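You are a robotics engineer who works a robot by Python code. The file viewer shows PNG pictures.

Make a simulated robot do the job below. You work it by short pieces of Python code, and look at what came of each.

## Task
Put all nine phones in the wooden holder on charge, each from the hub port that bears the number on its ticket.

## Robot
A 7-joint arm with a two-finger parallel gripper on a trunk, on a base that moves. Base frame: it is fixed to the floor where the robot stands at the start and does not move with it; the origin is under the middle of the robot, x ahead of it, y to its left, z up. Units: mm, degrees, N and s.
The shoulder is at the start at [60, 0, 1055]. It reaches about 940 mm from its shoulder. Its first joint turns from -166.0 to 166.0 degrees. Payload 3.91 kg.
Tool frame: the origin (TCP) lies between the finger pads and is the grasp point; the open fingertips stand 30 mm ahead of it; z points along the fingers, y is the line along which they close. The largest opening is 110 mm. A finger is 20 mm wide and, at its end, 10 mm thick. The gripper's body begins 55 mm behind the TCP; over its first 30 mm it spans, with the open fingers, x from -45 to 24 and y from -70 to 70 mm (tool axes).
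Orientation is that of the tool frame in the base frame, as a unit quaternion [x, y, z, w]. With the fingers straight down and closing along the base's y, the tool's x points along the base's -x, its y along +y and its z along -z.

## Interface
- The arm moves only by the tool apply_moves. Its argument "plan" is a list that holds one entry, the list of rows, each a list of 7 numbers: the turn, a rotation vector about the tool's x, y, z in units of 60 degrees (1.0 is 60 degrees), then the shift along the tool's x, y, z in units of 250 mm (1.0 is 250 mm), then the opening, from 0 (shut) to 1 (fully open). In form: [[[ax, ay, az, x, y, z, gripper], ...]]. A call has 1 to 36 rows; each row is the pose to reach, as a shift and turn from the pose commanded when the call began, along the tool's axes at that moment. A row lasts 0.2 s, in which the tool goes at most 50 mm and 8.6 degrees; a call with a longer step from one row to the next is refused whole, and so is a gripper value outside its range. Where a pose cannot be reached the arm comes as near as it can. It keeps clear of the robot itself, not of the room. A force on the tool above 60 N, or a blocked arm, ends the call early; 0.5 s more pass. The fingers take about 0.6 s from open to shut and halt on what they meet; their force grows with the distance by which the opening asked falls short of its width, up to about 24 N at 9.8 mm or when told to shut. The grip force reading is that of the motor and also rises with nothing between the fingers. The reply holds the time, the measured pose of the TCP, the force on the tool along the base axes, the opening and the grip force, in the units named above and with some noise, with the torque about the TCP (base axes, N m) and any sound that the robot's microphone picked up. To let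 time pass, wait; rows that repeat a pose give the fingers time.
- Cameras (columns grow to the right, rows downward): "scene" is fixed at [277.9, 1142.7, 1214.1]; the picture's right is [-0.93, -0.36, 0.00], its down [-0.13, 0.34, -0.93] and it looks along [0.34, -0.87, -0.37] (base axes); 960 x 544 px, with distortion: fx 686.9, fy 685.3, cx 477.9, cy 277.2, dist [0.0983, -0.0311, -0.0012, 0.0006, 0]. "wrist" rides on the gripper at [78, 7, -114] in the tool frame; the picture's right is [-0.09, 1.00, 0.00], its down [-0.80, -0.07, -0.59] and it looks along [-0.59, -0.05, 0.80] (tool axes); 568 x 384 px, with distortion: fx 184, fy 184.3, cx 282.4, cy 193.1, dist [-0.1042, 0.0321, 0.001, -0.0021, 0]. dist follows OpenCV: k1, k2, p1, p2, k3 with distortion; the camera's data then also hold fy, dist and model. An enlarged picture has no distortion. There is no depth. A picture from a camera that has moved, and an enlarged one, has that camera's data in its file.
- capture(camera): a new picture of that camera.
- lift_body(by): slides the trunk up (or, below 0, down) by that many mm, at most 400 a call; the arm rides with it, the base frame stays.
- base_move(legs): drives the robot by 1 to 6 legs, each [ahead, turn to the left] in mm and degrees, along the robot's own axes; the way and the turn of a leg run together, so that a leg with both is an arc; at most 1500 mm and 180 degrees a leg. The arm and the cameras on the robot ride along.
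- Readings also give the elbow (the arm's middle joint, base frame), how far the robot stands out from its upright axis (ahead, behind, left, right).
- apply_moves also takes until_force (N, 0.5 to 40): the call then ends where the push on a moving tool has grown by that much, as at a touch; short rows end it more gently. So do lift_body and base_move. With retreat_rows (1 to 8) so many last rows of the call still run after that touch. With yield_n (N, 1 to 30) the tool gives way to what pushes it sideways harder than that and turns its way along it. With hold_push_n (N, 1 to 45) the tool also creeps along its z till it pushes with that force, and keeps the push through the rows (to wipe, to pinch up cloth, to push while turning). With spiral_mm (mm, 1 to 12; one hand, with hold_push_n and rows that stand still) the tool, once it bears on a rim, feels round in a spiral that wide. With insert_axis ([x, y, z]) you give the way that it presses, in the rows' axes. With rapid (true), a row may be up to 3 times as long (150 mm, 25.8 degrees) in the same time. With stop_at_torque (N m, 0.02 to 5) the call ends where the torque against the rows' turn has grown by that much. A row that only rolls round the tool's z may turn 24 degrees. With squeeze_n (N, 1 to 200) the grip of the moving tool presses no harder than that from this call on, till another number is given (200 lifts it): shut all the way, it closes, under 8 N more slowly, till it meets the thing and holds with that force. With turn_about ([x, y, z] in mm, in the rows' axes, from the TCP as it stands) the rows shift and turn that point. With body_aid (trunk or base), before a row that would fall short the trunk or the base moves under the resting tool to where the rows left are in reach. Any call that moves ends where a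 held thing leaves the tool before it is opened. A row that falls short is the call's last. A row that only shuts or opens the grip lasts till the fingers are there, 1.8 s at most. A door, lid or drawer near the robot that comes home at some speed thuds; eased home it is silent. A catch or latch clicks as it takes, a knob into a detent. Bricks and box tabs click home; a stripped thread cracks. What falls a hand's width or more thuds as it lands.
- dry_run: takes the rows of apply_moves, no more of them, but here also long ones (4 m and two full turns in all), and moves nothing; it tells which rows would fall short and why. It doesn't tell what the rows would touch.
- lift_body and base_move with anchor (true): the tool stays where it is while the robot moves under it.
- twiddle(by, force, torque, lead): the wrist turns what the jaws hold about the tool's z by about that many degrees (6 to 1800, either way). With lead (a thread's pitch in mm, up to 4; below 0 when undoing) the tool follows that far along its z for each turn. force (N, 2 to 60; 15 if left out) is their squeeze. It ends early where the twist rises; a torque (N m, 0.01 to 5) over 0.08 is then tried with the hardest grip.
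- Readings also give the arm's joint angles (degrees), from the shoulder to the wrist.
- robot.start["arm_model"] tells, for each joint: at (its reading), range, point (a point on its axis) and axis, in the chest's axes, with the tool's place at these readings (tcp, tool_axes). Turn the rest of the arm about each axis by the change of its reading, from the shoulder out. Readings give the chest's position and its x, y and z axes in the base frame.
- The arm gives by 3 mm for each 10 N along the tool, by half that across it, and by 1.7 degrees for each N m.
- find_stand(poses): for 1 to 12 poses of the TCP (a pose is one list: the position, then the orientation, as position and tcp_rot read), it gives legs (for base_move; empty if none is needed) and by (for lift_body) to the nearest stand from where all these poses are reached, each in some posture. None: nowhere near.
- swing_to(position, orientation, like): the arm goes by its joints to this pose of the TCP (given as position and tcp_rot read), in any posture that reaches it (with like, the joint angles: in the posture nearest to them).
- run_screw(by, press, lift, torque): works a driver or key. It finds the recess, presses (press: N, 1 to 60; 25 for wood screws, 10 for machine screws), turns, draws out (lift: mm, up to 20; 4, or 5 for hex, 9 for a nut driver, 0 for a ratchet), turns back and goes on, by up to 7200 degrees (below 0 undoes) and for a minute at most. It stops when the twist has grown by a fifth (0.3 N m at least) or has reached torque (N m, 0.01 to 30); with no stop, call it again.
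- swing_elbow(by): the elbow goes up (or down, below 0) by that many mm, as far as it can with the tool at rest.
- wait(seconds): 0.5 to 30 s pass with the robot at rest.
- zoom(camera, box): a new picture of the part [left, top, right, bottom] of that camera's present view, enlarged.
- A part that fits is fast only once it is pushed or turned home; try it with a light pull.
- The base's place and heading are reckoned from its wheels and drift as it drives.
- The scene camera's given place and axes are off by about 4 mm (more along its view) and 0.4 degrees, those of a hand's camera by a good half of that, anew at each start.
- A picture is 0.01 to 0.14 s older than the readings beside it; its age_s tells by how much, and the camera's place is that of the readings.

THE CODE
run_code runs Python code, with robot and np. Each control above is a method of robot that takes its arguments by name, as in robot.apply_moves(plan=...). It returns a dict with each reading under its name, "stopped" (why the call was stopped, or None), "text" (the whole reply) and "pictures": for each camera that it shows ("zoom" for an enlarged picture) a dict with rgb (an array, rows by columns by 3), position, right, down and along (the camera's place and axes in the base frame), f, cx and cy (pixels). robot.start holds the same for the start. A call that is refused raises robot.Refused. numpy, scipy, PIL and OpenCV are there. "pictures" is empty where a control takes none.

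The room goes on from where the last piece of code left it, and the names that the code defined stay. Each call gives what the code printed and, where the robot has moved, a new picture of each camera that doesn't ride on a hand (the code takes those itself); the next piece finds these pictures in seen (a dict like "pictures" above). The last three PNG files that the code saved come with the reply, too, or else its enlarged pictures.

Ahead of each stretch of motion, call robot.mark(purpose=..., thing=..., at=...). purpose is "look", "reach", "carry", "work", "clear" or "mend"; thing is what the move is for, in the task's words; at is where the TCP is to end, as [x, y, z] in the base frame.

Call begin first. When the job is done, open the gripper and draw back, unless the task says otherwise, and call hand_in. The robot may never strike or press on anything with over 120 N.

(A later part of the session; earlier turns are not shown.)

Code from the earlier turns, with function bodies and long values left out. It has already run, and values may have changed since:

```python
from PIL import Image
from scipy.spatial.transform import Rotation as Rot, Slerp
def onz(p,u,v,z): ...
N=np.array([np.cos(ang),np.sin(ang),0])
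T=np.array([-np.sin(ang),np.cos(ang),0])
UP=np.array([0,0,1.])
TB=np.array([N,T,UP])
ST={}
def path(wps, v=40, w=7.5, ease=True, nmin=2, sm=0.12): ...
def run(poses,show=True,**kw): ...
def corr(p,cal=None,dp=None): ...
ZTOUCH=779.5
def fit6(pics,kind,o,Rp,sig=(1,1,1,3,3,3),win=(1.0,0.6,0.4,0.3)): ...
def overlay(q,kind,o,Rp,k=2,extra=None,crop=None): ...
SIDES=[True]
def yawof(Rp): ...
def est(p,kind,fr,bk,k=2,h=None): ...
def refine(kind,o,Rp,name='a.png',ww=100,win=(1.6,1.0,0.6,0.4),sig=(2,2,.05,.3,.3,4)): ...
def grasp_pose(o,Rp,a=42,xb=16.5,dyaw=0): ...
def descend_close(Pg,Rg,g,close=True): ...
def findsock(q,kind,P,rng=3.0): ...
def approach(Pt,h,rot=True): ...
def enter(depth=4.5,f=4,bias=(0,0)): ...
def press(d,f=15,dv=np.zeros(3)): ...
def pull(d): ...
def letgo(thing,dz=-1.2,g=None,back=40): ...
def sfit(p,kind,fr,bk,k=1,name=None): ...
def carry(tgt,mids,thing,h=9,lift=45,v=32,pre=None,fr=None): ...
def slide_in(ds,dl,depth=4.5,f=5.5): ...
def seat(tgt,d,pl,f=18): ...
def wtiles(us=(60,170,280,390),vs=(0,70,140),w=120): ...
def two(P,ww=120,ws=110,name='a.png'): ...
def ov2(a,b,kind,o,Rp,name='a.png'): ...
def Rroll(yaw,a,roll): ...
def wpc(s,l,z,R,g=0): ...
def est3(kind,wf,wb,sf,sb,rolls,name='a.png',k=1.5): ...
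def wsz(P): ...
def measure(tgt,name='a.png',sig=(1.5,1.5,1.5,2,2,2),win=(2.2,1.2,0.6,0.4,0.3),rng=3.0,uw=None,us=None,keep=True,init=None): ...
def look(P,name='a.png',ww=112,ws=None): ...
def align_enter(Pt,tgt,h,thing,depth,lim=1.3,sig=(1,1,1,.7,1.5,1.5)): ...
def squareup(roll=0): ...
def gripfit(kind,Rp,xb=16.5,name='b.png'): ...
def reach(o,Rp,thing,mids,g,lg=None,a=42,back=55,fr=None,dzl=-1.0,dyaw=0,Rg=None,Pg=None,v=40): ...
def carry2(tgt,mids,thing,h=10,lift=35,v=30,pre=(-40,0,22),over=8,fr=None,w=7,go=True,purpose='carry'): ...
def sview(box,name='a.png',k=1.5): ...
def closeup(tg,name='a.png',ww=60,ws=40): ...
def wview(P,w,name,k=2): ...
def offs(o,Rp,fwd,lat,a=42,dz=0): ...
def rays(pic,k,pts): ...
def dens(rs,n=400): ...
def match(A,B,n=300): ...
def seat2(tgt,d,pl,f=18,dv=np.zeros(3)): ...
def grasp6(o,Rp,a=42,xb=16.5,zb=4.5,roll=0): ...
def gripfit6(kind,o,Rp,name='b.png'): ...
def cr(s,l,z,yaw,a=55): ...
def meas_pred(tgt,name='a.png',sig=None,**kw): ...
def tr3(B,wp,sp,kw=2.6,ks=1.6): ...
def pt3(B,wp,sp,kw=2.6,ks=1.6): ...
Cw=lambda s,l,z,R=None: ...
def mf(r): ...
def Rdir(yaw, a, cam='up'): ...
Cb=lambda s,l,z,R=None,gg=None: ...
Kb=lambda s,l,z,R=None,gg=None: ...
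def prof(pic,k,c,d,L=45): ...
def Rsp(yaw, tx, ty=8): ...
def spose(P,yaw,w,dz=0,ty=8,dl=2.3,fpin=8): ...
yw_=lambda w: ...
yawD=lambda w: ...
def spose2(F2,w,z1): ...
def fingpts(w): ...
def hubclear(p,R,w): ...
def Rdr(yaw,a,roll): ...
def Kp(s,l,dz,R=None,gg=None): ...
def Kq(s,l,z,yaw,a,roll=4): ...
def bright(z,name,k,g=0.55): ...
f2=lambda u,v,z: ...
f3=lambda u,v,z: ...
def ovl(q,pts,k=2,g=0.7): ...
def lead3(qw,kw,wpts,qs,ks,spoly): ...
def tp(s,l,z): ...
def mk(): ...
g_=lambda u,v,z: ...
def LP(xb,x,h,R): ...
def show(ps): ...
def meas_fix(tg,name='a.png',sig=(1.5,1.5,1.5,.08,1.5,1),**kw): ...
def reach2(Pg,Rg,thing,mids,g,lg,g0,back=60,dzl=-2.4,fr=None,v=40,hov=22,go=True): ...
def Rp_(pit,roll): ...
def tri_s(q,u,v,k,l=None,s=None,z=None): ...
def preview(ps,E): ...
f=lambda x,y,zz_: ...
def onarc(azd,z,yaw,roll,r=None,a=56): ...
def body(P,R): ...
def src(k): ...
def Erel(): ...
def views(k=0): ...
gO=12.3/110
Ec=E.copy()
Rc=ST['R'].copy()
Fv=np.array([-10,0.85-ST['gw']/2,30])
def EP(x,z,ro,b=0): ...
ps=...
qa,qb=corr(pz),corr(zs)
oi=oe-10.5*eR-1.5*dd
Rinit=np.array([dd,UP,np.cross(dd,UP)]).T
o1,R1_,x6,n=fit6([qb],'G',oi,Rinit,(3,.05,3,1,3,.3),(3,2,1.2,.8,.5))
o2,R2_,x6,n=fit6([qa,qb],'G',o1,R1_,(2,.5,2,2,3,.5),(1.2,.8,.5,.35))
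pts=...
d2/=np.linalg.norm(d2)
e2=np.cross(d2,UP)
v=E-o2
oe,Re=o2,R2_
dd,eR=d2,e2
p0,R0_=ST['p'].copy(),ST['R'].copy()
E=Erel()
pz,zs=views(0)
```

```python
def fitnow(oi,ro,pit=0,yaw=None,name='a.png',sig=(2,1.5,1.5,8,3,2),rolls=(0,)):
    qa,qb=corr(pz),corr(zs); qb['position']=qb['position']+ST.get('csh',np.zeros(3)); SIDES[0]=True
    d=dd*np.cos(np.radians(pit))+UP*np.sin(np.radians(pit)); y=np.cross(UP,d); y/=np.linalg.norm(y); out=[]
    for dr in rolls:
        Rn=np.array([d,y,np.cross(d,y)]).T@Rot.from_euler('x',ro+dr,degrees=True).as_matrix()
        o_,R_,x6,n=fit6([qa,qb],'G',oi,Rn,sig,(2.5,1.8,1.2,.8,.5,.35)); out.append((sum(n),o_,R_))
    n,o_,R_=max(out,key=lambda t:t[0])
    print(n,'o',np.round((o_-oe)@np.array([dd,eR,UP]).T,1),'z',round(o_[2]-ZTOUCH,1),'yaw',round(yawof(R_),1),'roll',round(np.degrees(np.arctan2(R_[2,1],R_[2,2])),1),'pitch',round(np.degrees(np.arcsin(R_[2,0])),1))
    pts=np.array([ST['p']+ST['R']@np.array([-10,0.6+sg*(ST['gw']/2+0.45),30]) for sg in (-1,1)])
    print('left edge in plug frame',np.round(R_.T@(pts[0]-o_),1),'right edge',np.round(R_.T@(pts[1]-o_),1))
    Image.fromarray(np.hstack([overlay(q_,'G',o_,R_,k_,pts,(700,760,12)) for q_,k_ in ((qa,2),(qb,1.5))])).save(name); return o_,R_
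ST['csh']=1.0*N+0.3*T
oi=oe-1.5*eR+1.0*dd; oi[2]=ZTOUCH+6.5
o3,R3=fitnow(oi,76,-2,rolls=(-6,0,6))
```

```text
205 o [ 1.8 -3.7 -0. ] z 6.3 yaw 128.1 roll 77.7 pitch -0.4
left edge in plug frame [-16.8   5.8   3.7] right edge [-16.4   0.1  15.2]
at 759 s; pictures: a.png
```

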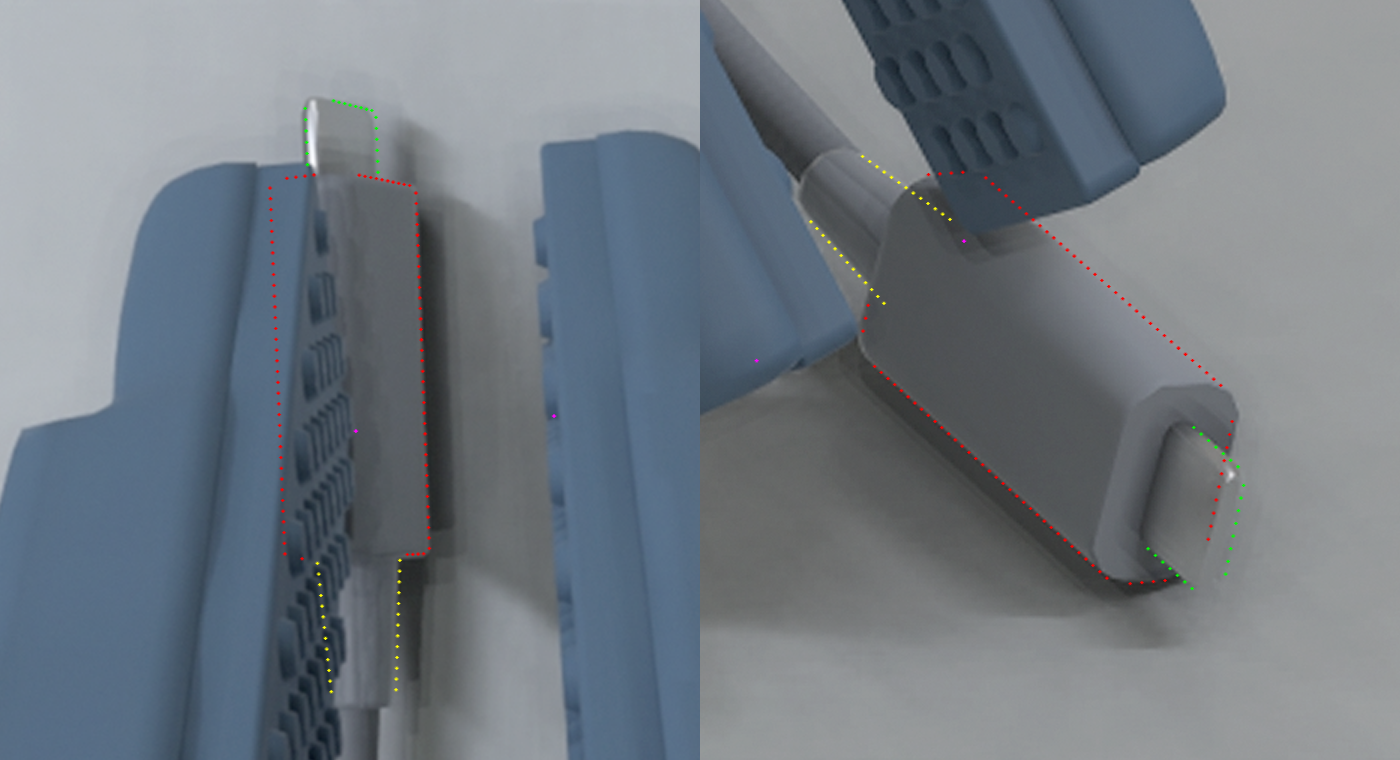

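```python
p0,R0_=ST['p'].copy(),ST['R'].copy()
run([(p0+2*UP+0.5*eR,R0_,gO),(p0+3.2*UP,R0_,gO),(p0+3.2*UP-1.5*eR-0.6*dd,R0_,gO),(p0+3.0*UP-2.0*eR-0.9*dd,R0_,gO)],show=False); E=Erel()
pz,zs=views(2)
oi=oe-2.8*eR+1.8*dd; oi[2]=ZTOUCH+6.0
o3,R3=fitnow(oi,85,-5,rolls=(-4,0,4))
```

```text
E: xb 16.3 right -3.2 h 15.9 gw 12.0
206 o [ 1.9 -3.7 -0.5] z 5.8 yaw 127.4 roll 79.5 pitch -2.0
left edge in plug frame [-18.5   9.4   2. ] right edge [-17.8   4.1  13.7]
at 760 s; pictures: scene, b.png, a.png
```

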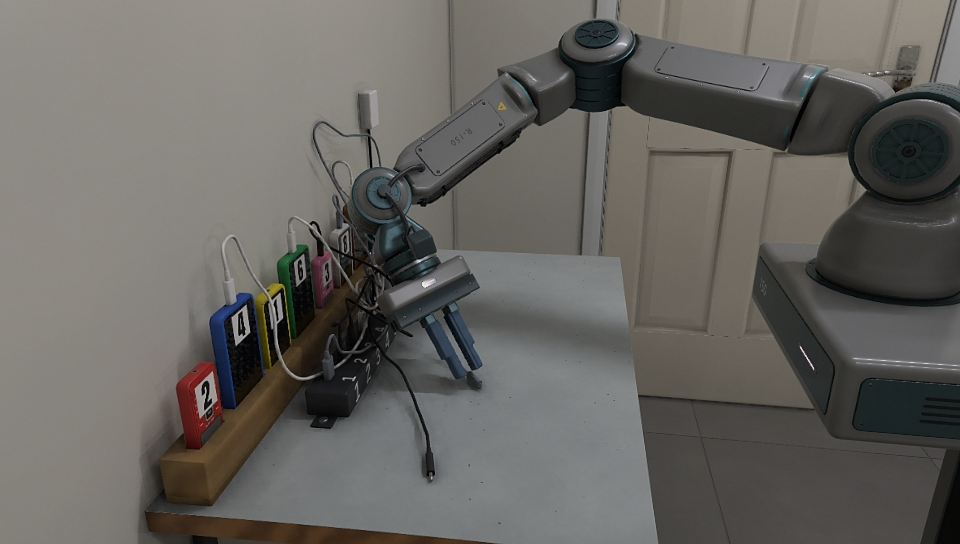

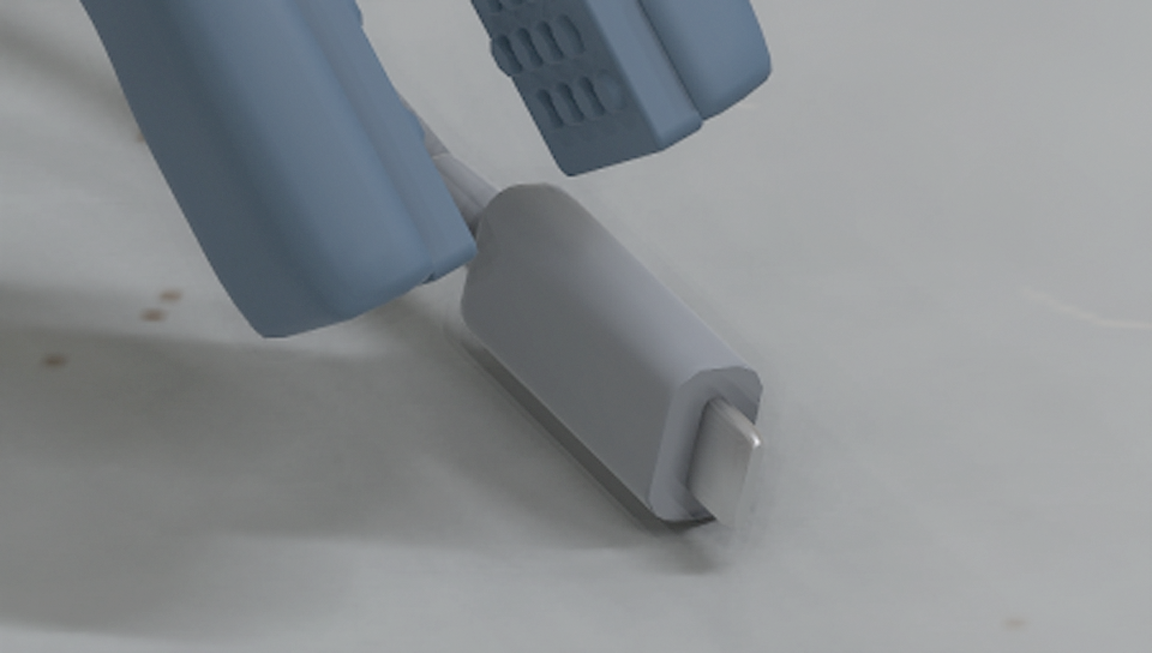

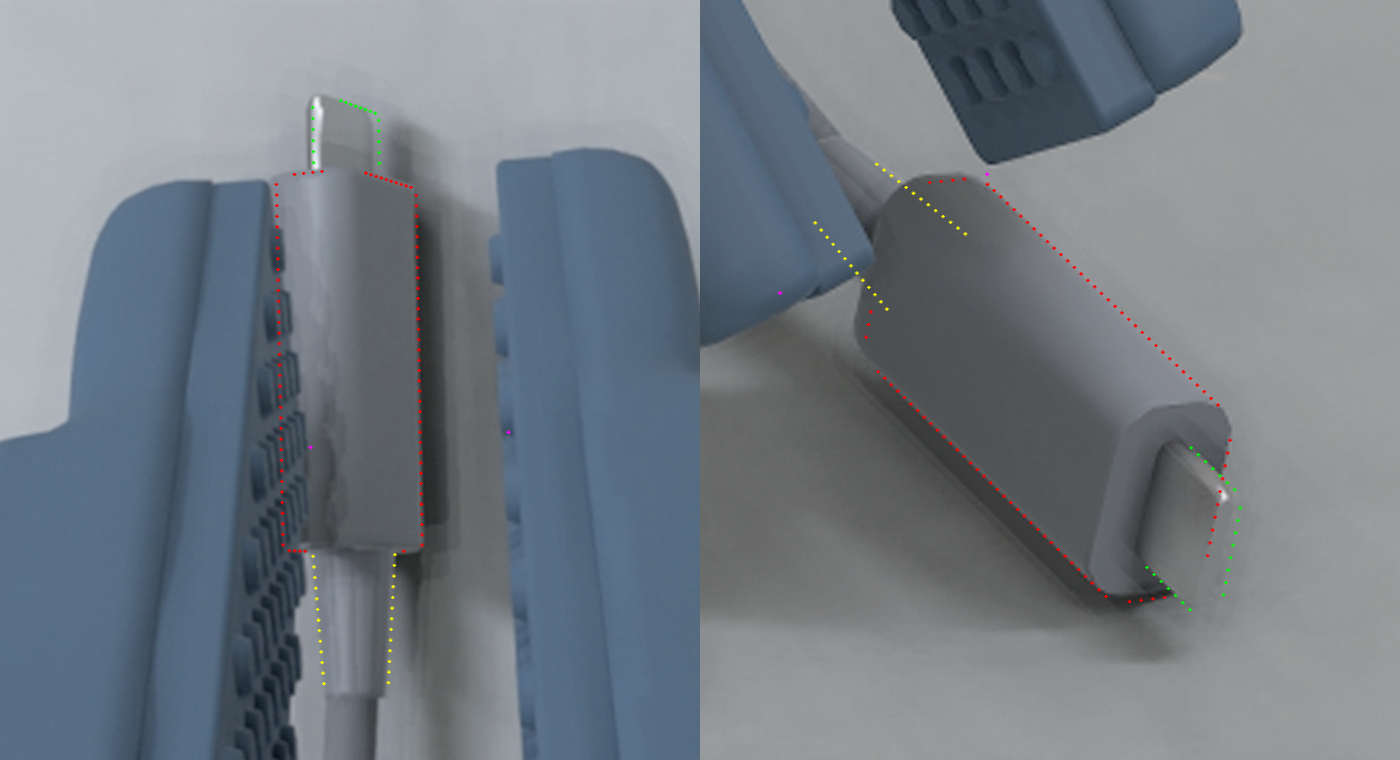

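```python
Ec=E.copy(); Rc=ST['R'].copy(); Fv=np.array([-10,0.85-ST['gw']/2,30]); h0=E[2]-ZTOUCH
ps=[EP(x,h-h0,0) for x,h in [(1.5,14.6),(2.1,13.2),(2.2,11.9),(2.3,10.9),(3.5,10.5),(5,10.1),(6.5,9.6),(8,8.8),(9.3,7.9),(10.4,7.0),(11.1,6.3)]]
r=run(ps,until_force=8); E=Erel()
pz,zs=views(9)
```

```text
stop: None | tcp [654.46 306.8  812.97] | F [0.77 0.23 0.1 ] | gw 12.0 0.1 | q [ 30.  77.  60.  83. 145. -76. -94.] | t 762.8
   > joints allow a turn about the tool's z of: [280.0, -90.0]
E: xb 16.1 right -14.4 h 5.2 gw 12.0
at 763 s; pictures: scene, a.png, b.png
```

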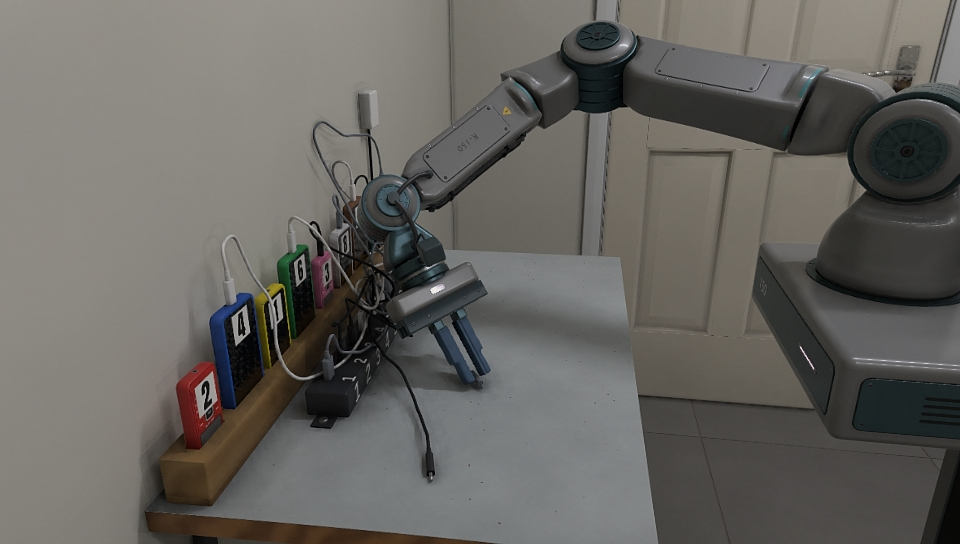

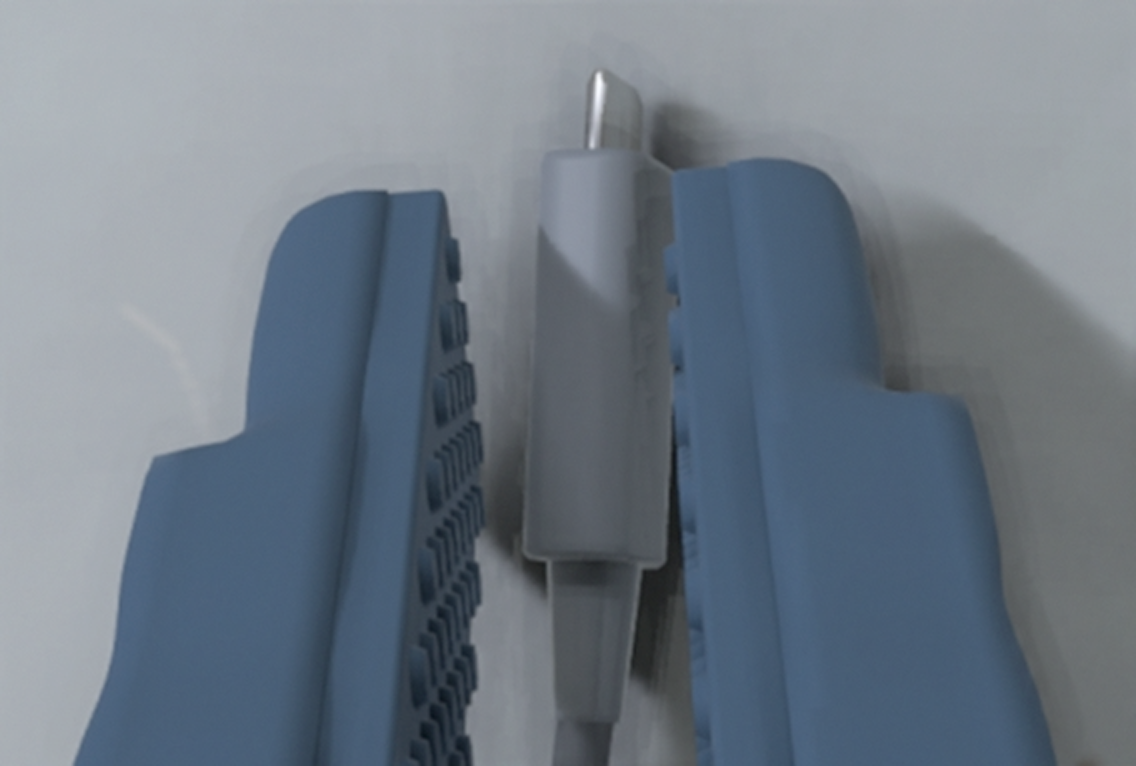

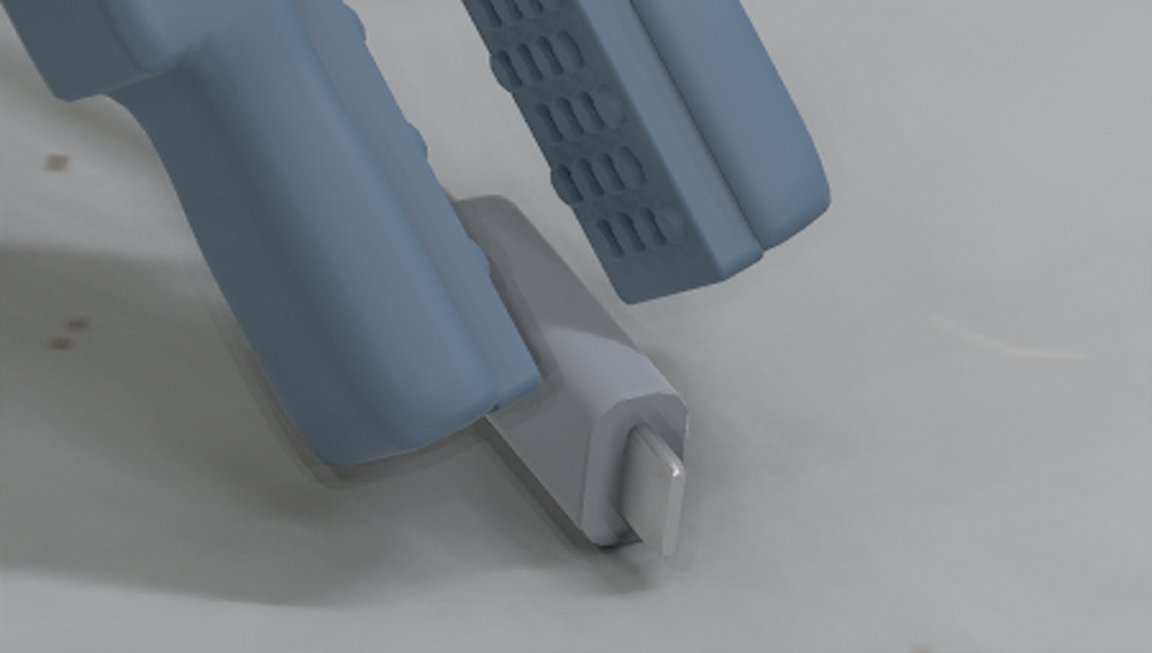

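```python
oi=oe-10*eR+1.8*dd; oi[2]=ZTOUCH+5.8
o3,R3=fitnow(oi,85,-5,yaw=None,sig=(3,1.5,2,8,5,3),rolls=(-4,0,4),name='c.png')
oe,Re=o3,R3; yw=yawof(Re); dd=np.cos(np.radians(yw))*N+np.sin(np.radians(yw))*T; eR=np.cross(dd,UP); print(yw,TB@oe)
```

```text
96 o [  1.7 -11.   -3.4] z 2.9 yaw 138.0 roll 42.8 pitch -18.2
left edge in plug frame [-16.8   3.   -6.8] right edge [-17.5  -8.5  -0.9]
138.01468483634358 [631.02 321.28 782.37]
at 763 s; pictures: c.png
```

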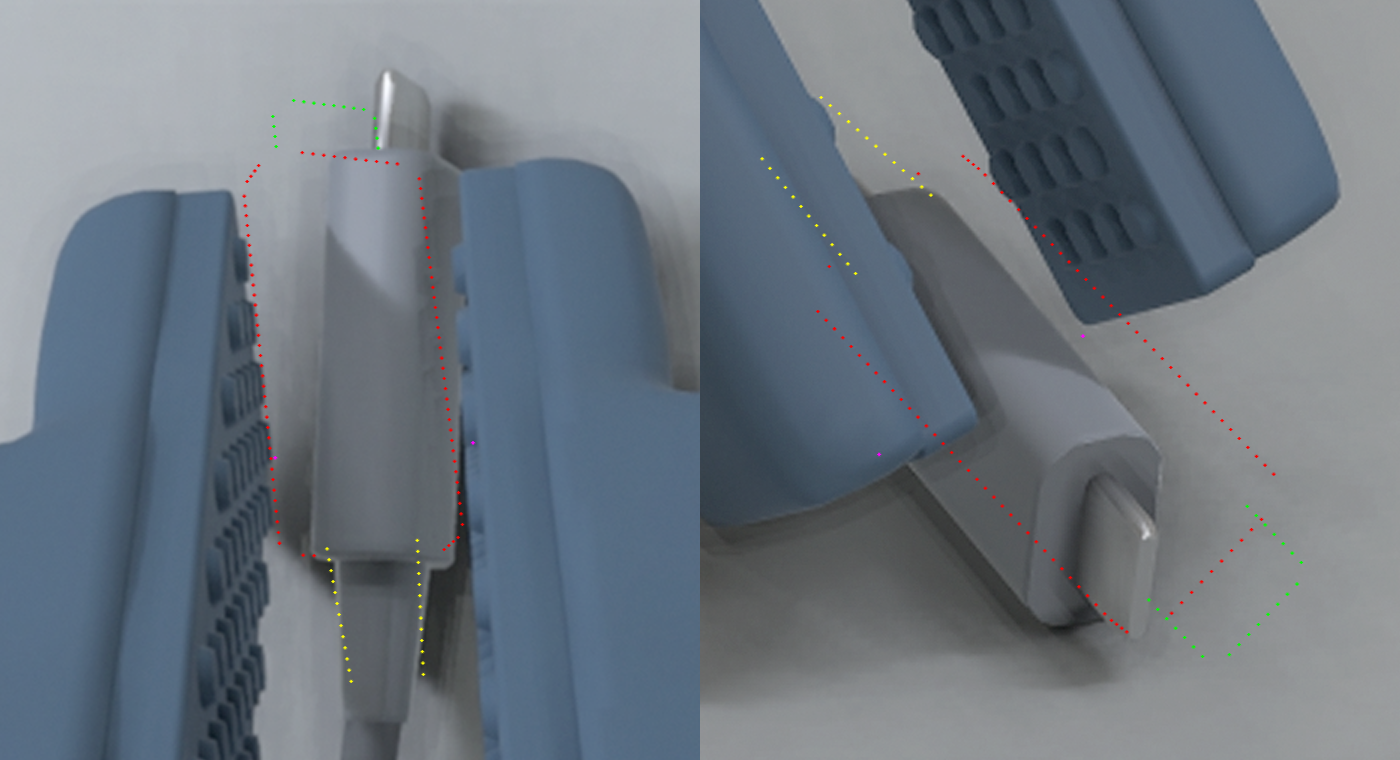

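```python
qa=corr(pz); g_=lambda u,v,z: onz(qa,(u+.5)/2-.5,(v+.5)/2-.5,z)
f_,r_=g_(592,150,ZTOUCH+11.3),g_(578,560,ZTOUCH+13.8); d=f_-r_; print(np.linalg.norm(d)); d[2]=0; dd=d/np.linalg.norm(d); eR=np.cross(dd,UP)
oi=f_+0.5*eR; oi[2]=ZTOUCH+5.8; oe=oi
o3,R3=fitnow(oi,85,-6,sig=(1.5,1.5,1.5,4,2,2),rolls=(-3,0,3),name='c.png')
oe,Re=o3,R3; yw=yawof(Re); dd=np.cos(np.radians(yw))*N+np.sin(np.radians(yw))*T; eR=np.cross(dd,UP); print(yw,TB@oe)
```

```text
25.275044641641017
199 o [-0.6 -0.4 -0.1] z 5.7 yaw 123.5 roll 83.7 pitch -3.5
left edge in plug frame [-18.3  -0.5  -8.3] right edge [-16.7  -4.9   3.7]
123.53316888557637 [635.72 324.78 785.15]
at 763 s; pictures: c.png
```

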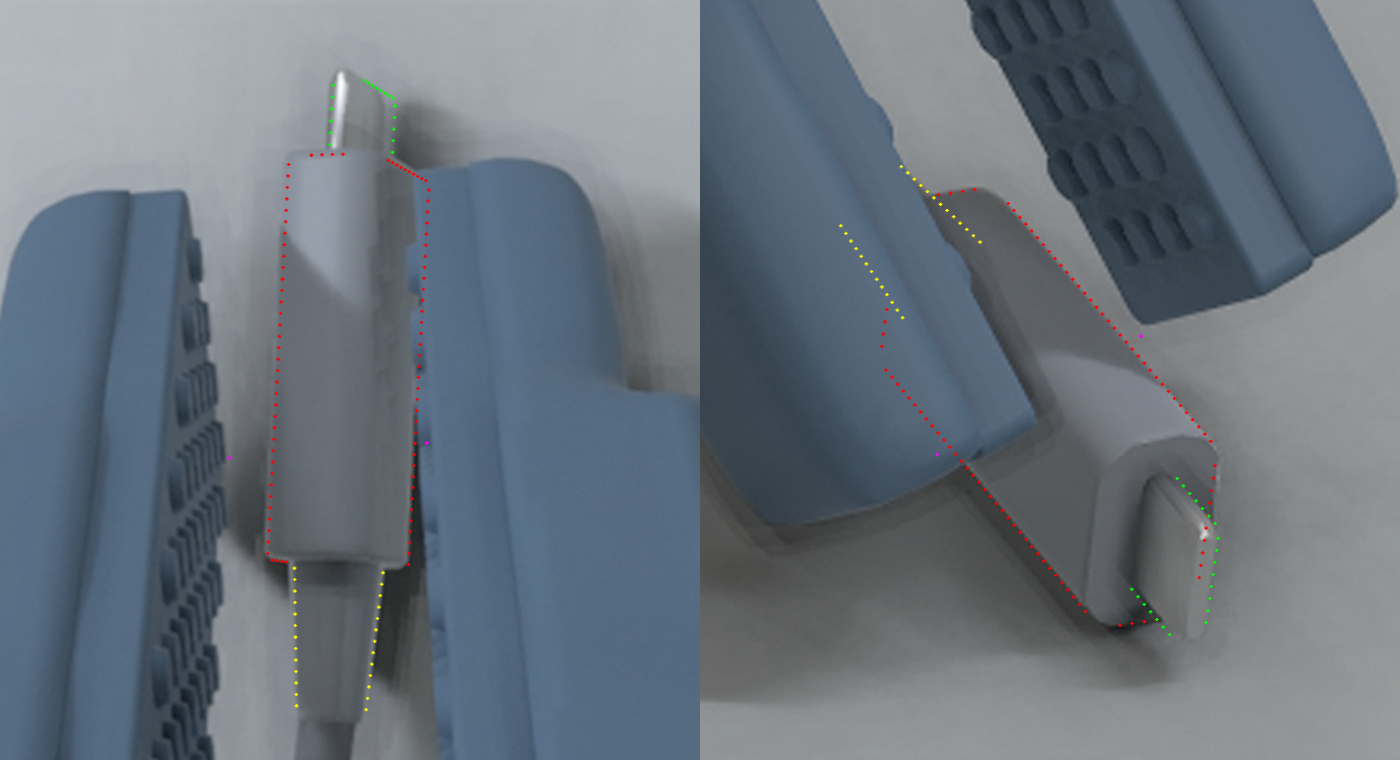

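```python
gO=11.3/110; Rc=Rdr(yw+1.5,56,18); Fv=np.array([-10,0.6-(10.8/2+0.45),30])
def EQ(xb,x,h,ro=18,a=56):
    R=Rdr(yw+1.5,a,ro); P=oe-xb*dd-x*eR; P[2]=ZTOUCH+h; return (P-R@Fv,R,gO)
body(*EQ(16.5,10,6)[:2])
p0,R0_=ST['p'].copy(),ST['R'].copy()
ps=path([(p0+5*UP,R0_,0.14),(p0+11*UP+1*eR,R0_,0.14),EQ(16.5,1.0,16.5),EQ(16.5,0.6,15.0)],v=5,w=3)
run(ps,show=False); E=Erel()
pz,zs=views(0)
o3,R3=fitnow(oe,84,-4,sig=(1.5,1.5,1.5,4,2,2),rolls=(-3,0,3))
```

```text
tcp [653. 307. 813.] wrist [762. 243. 974.] palm [742. 307. 823.] [639. 235. 864.] [774. 288. 870.] [671. 216. 911.] blk [697. 255. 832.] tips [651. 315. 780.] [630. 301. 788.] [658. 320. 777.] [623. 296. 791.]
E: xb 17.1 right -1.7 h 14.5 gw 11.3
217 o [-0.7 -1.4 -0.2] z 5.5 yaw 124.8 roll 78.0 pitch -2.2
left edge in plug frame [-16.7   8.6   0.5] right edge [-16.5   2.6  11.1]
at 765 s; pictures: scene, b.png, a.png
```

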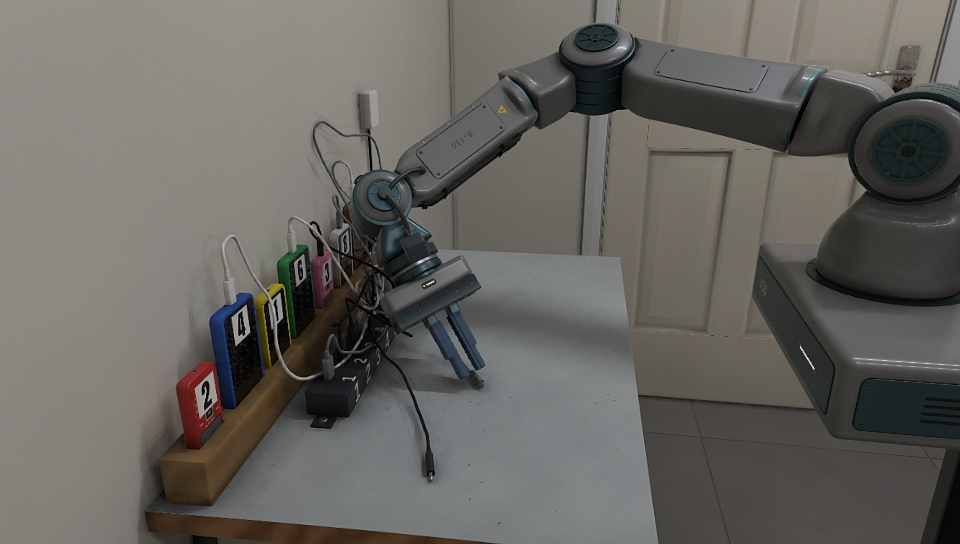

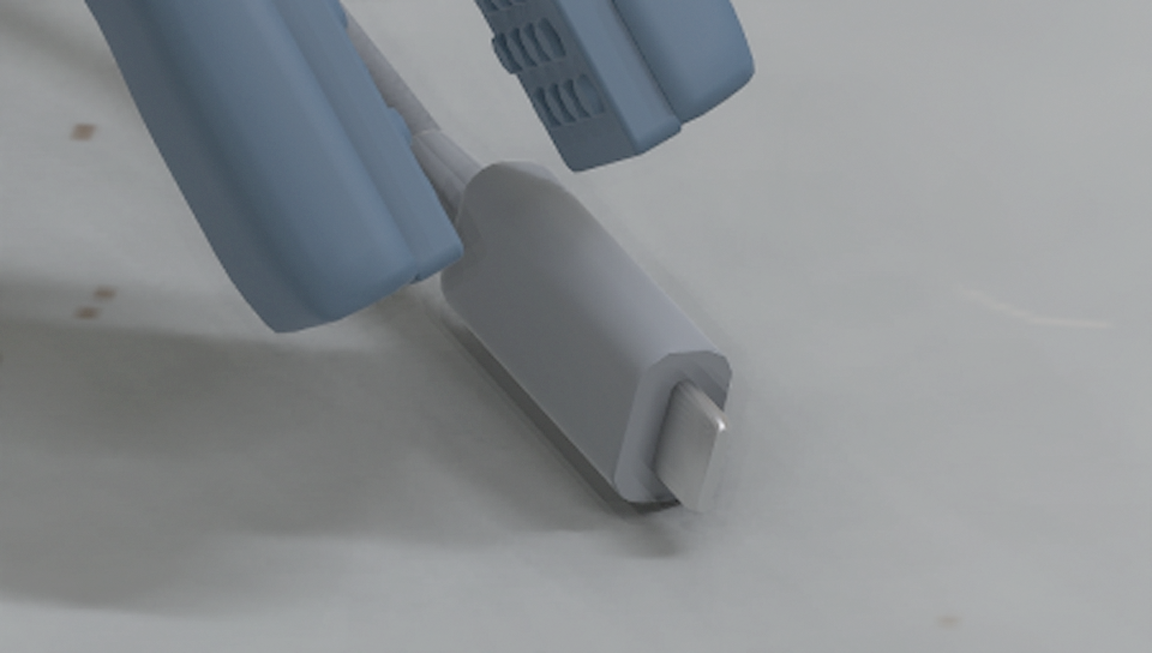

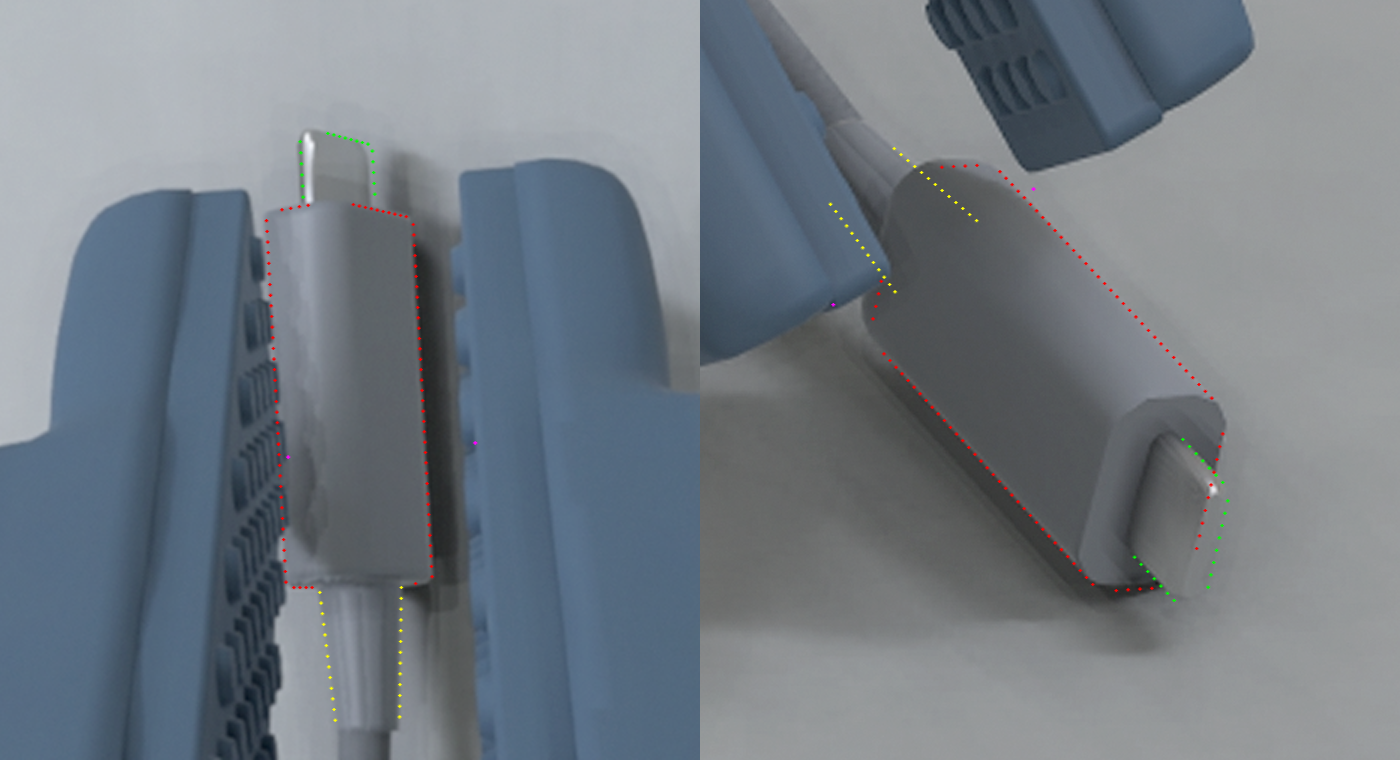

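```python
oe,Re=o3,R3; yw=yawof(Re); dd=np.cos(np.radians(yw))*N+np.sin(np.radians(yw))*T; eR=np.cross(dd,UP)
E=Erel(); Ec=E.copy(); Rc=ST['R'].copy(); Fv=np.array([-10,0.85-ST['gw']/2,30]); h0=E[2]-ZTOUCH
ps=[EP(x,h-h0,0) for x,h in [(0,13.3),(0,12.2),(0,11.4),(0.2,10.9),(1.2,10.8),(2.4,10.7),(3.6,10.5),(4.8,10.2),(5.6,9.9)]]
r=run(ps,until_force=8); E=Erel()
pz,zs=views(3)
oi=oe-2.6*eR; oi[2]=ZTOUCH+6.3
o4,R4=fitnow(oi,52,0,sig=(1.5,1.5,1.5,8,2,3),rolls=(-8,0,8,25))
```

```text
E: xb 16.4 right -0.6 h 14.5 gw 11.3
stop: None | tcp [656.09 308.67 818.37] | F [ 0.01 -0.41  1.  ] | gw 11.3 0.0 | q [ 29.  78.  61.  82. 146. -78. -88.] | t 766.5
   > joints allow a turn about the tool's z of: [270.0, -100.0]
E: xb 15.7 right -4.9 h 11.4 gw 11.3
195 o [ 1.1 -0.3  0.4] z 5.9 yaw 127.4 roll 76.3 pitch 1.2
left edge in plug frame [-16.4   7.3  -4.4] right edge [-16.9   0.9   6. ]
at 767 s; pictures: scene, b.png, a.png
```

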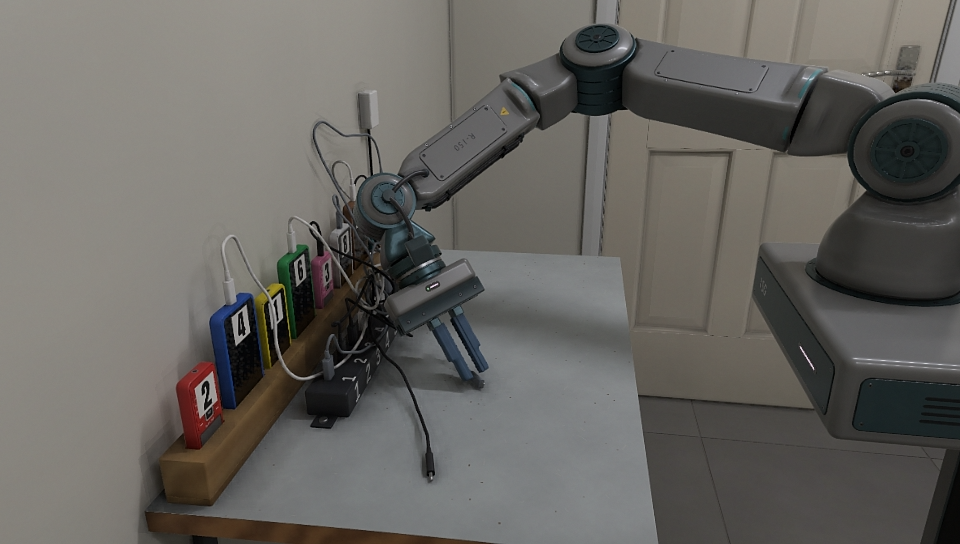

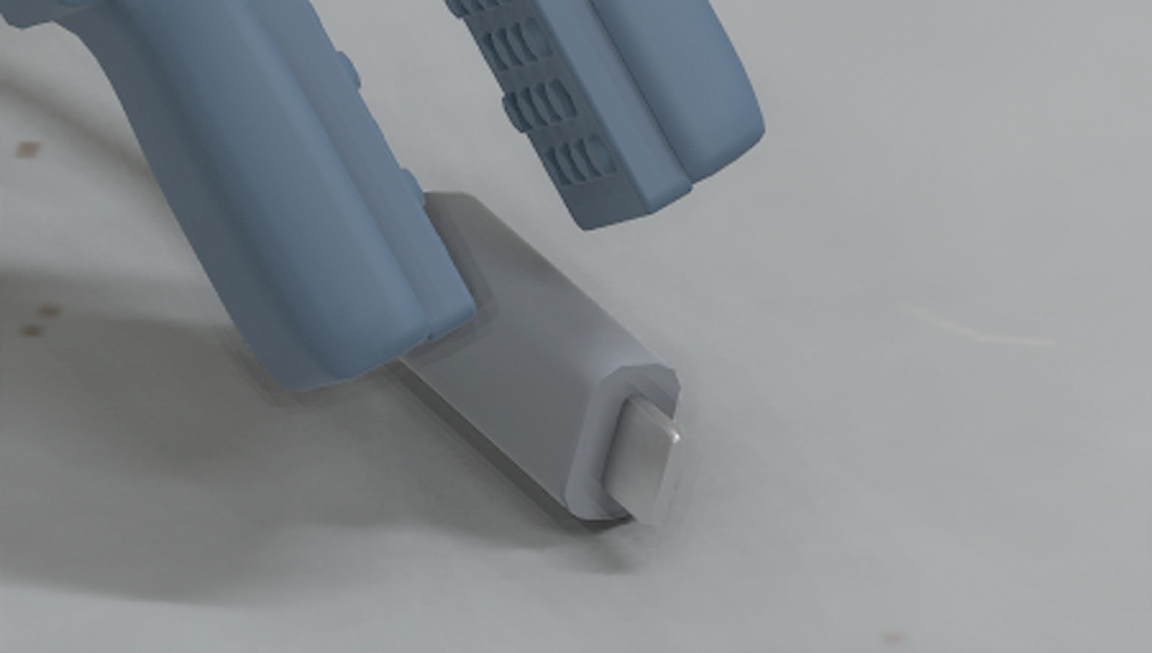

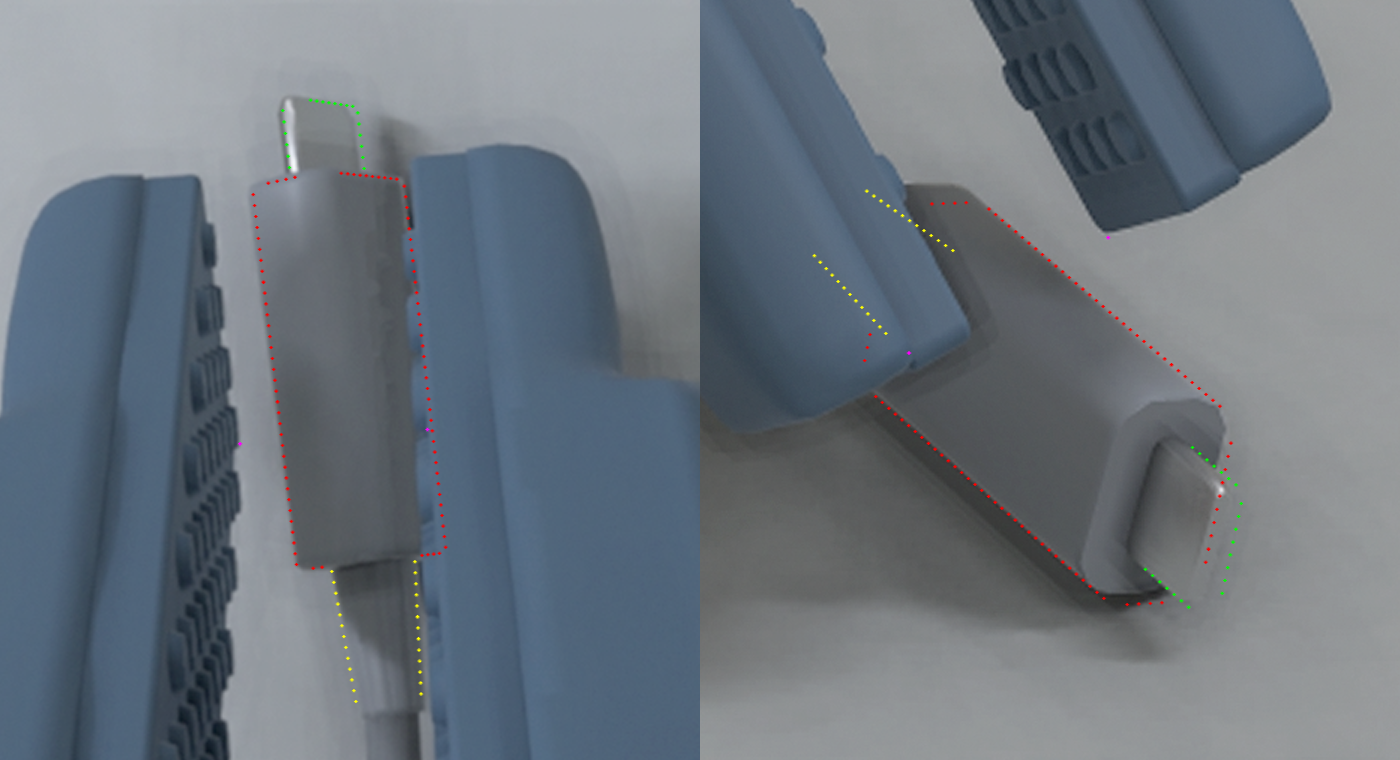

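```python
oe,Re=o4,R4; yw=yawof(Re); dd=np.cos(np.radians(yw))*N+np.sin(np.radians(yw))*T; eR=np.cross(dd,UP)
p0,R0_=ST['p'].copy(),ST['R'].copy()
run([(p0+2.5*UP,R0_,gO),(p0+4*UP+2*eR,R0_,gO),(p0+4*UP+5.0*eR,R0_,gO),(p0+2.6*UP+5.2*eR,R0_,gO)],show=False); E=Erel()
pz,zs=views(0)
o4,R4=fitnow(oe,77,-3,sig=(1.5,1.5,1.5,4,2,3),rolls=(-3,0,3))
```

```text
E: xb 18.3 right 0.8 h 12.9 gw 11.3
203 o [-1.8  2.5  2.7] z 8.6 yaw 127.8 roll 79.5 pitch 0.8
left edge in plug frame [-16.4   5.1  -1.6] right edge [-16.9  -0.7   9.1]
at 768 s; pictures: scene, b.png, a.png
```

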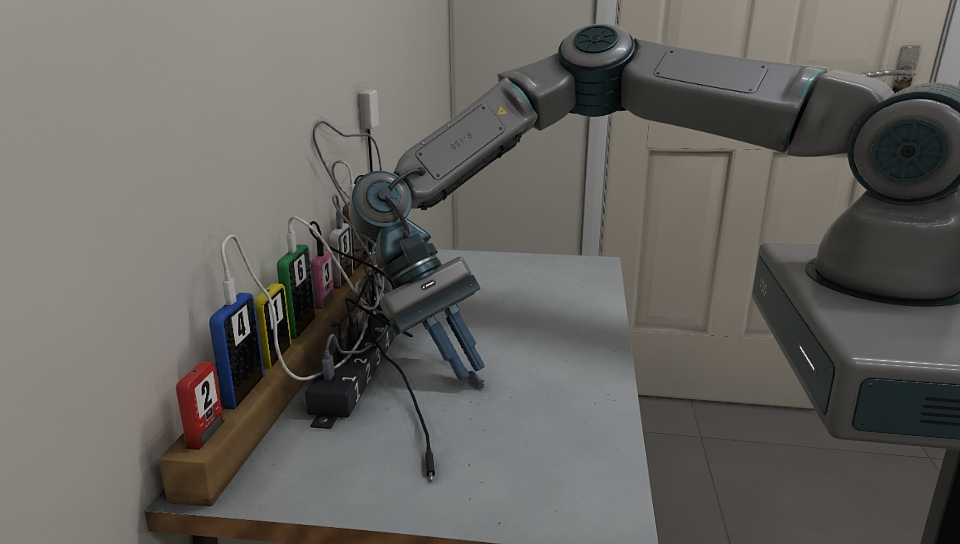

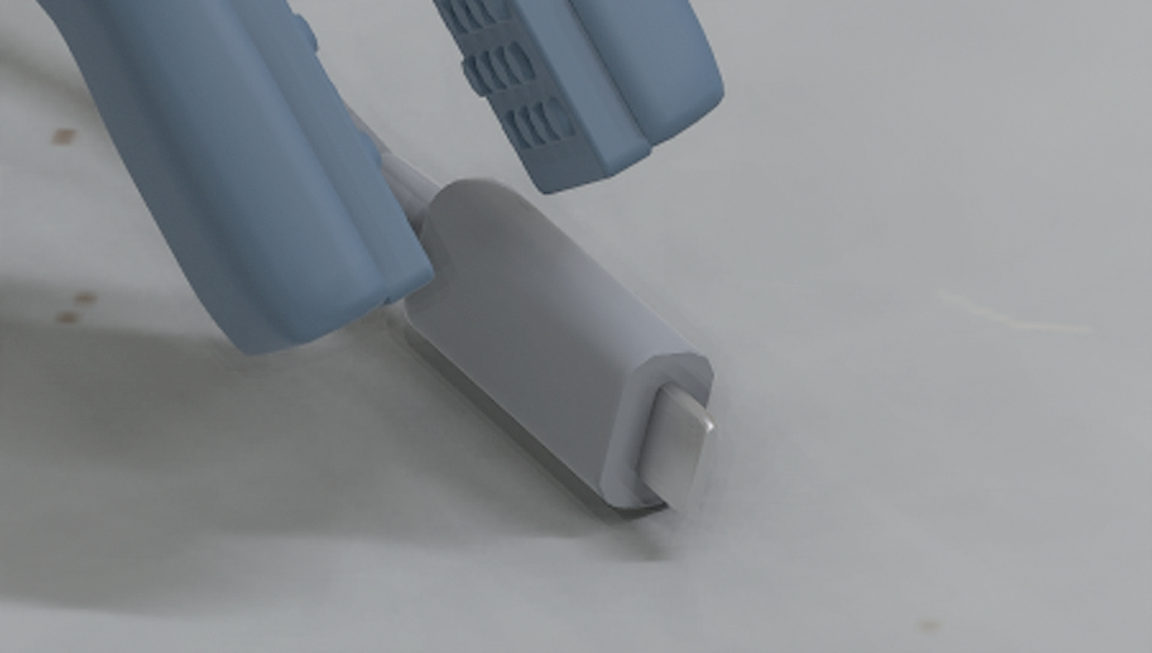

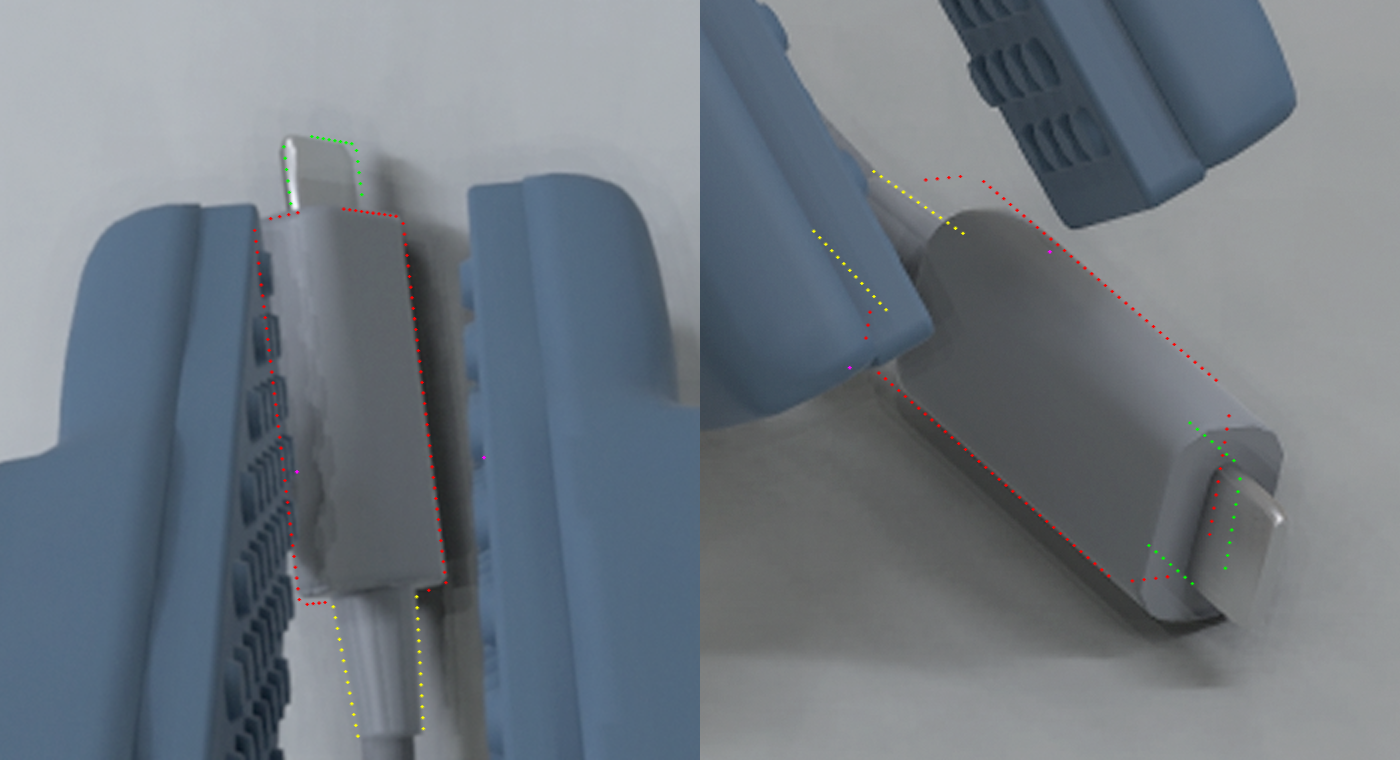

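```python
p0,R0_=ST['p'].copy(),ST['R'].copy()
r=run([(p0+1.6*eR-z*UP+0.6*dd,R0_,gO) for z in (0,0.8,1.6,2.3,3.0,3.7,4.4,5.1,5.8)],until_force=2.5); E=Erel()
pz,zs=views(0)
```

```text
stop: stopped in row 6: the force on the tool changed by as much as was asked; the commanded pose now lies on the row's line, as far along as the tool got | tcp [663.06 313.74 818.06] | F [ 0.44 -0.31  1.  ] | gw 11.3 0.2 | q [ 28.  78.  61.  80. 146. -79. -88.] | t 769.5
   > joints allow a turn about the tool's z of: [270.0, -100.0]
   > stopped in row 6: the force on the tool changed by as much as was asked; the commanded pose now lies on the row's line, as far along as the tool got
E: xb 16.8 right 3.3 h 11.0 gw 11.3
at 770 s; pictures: scene, a.png, b.png
```

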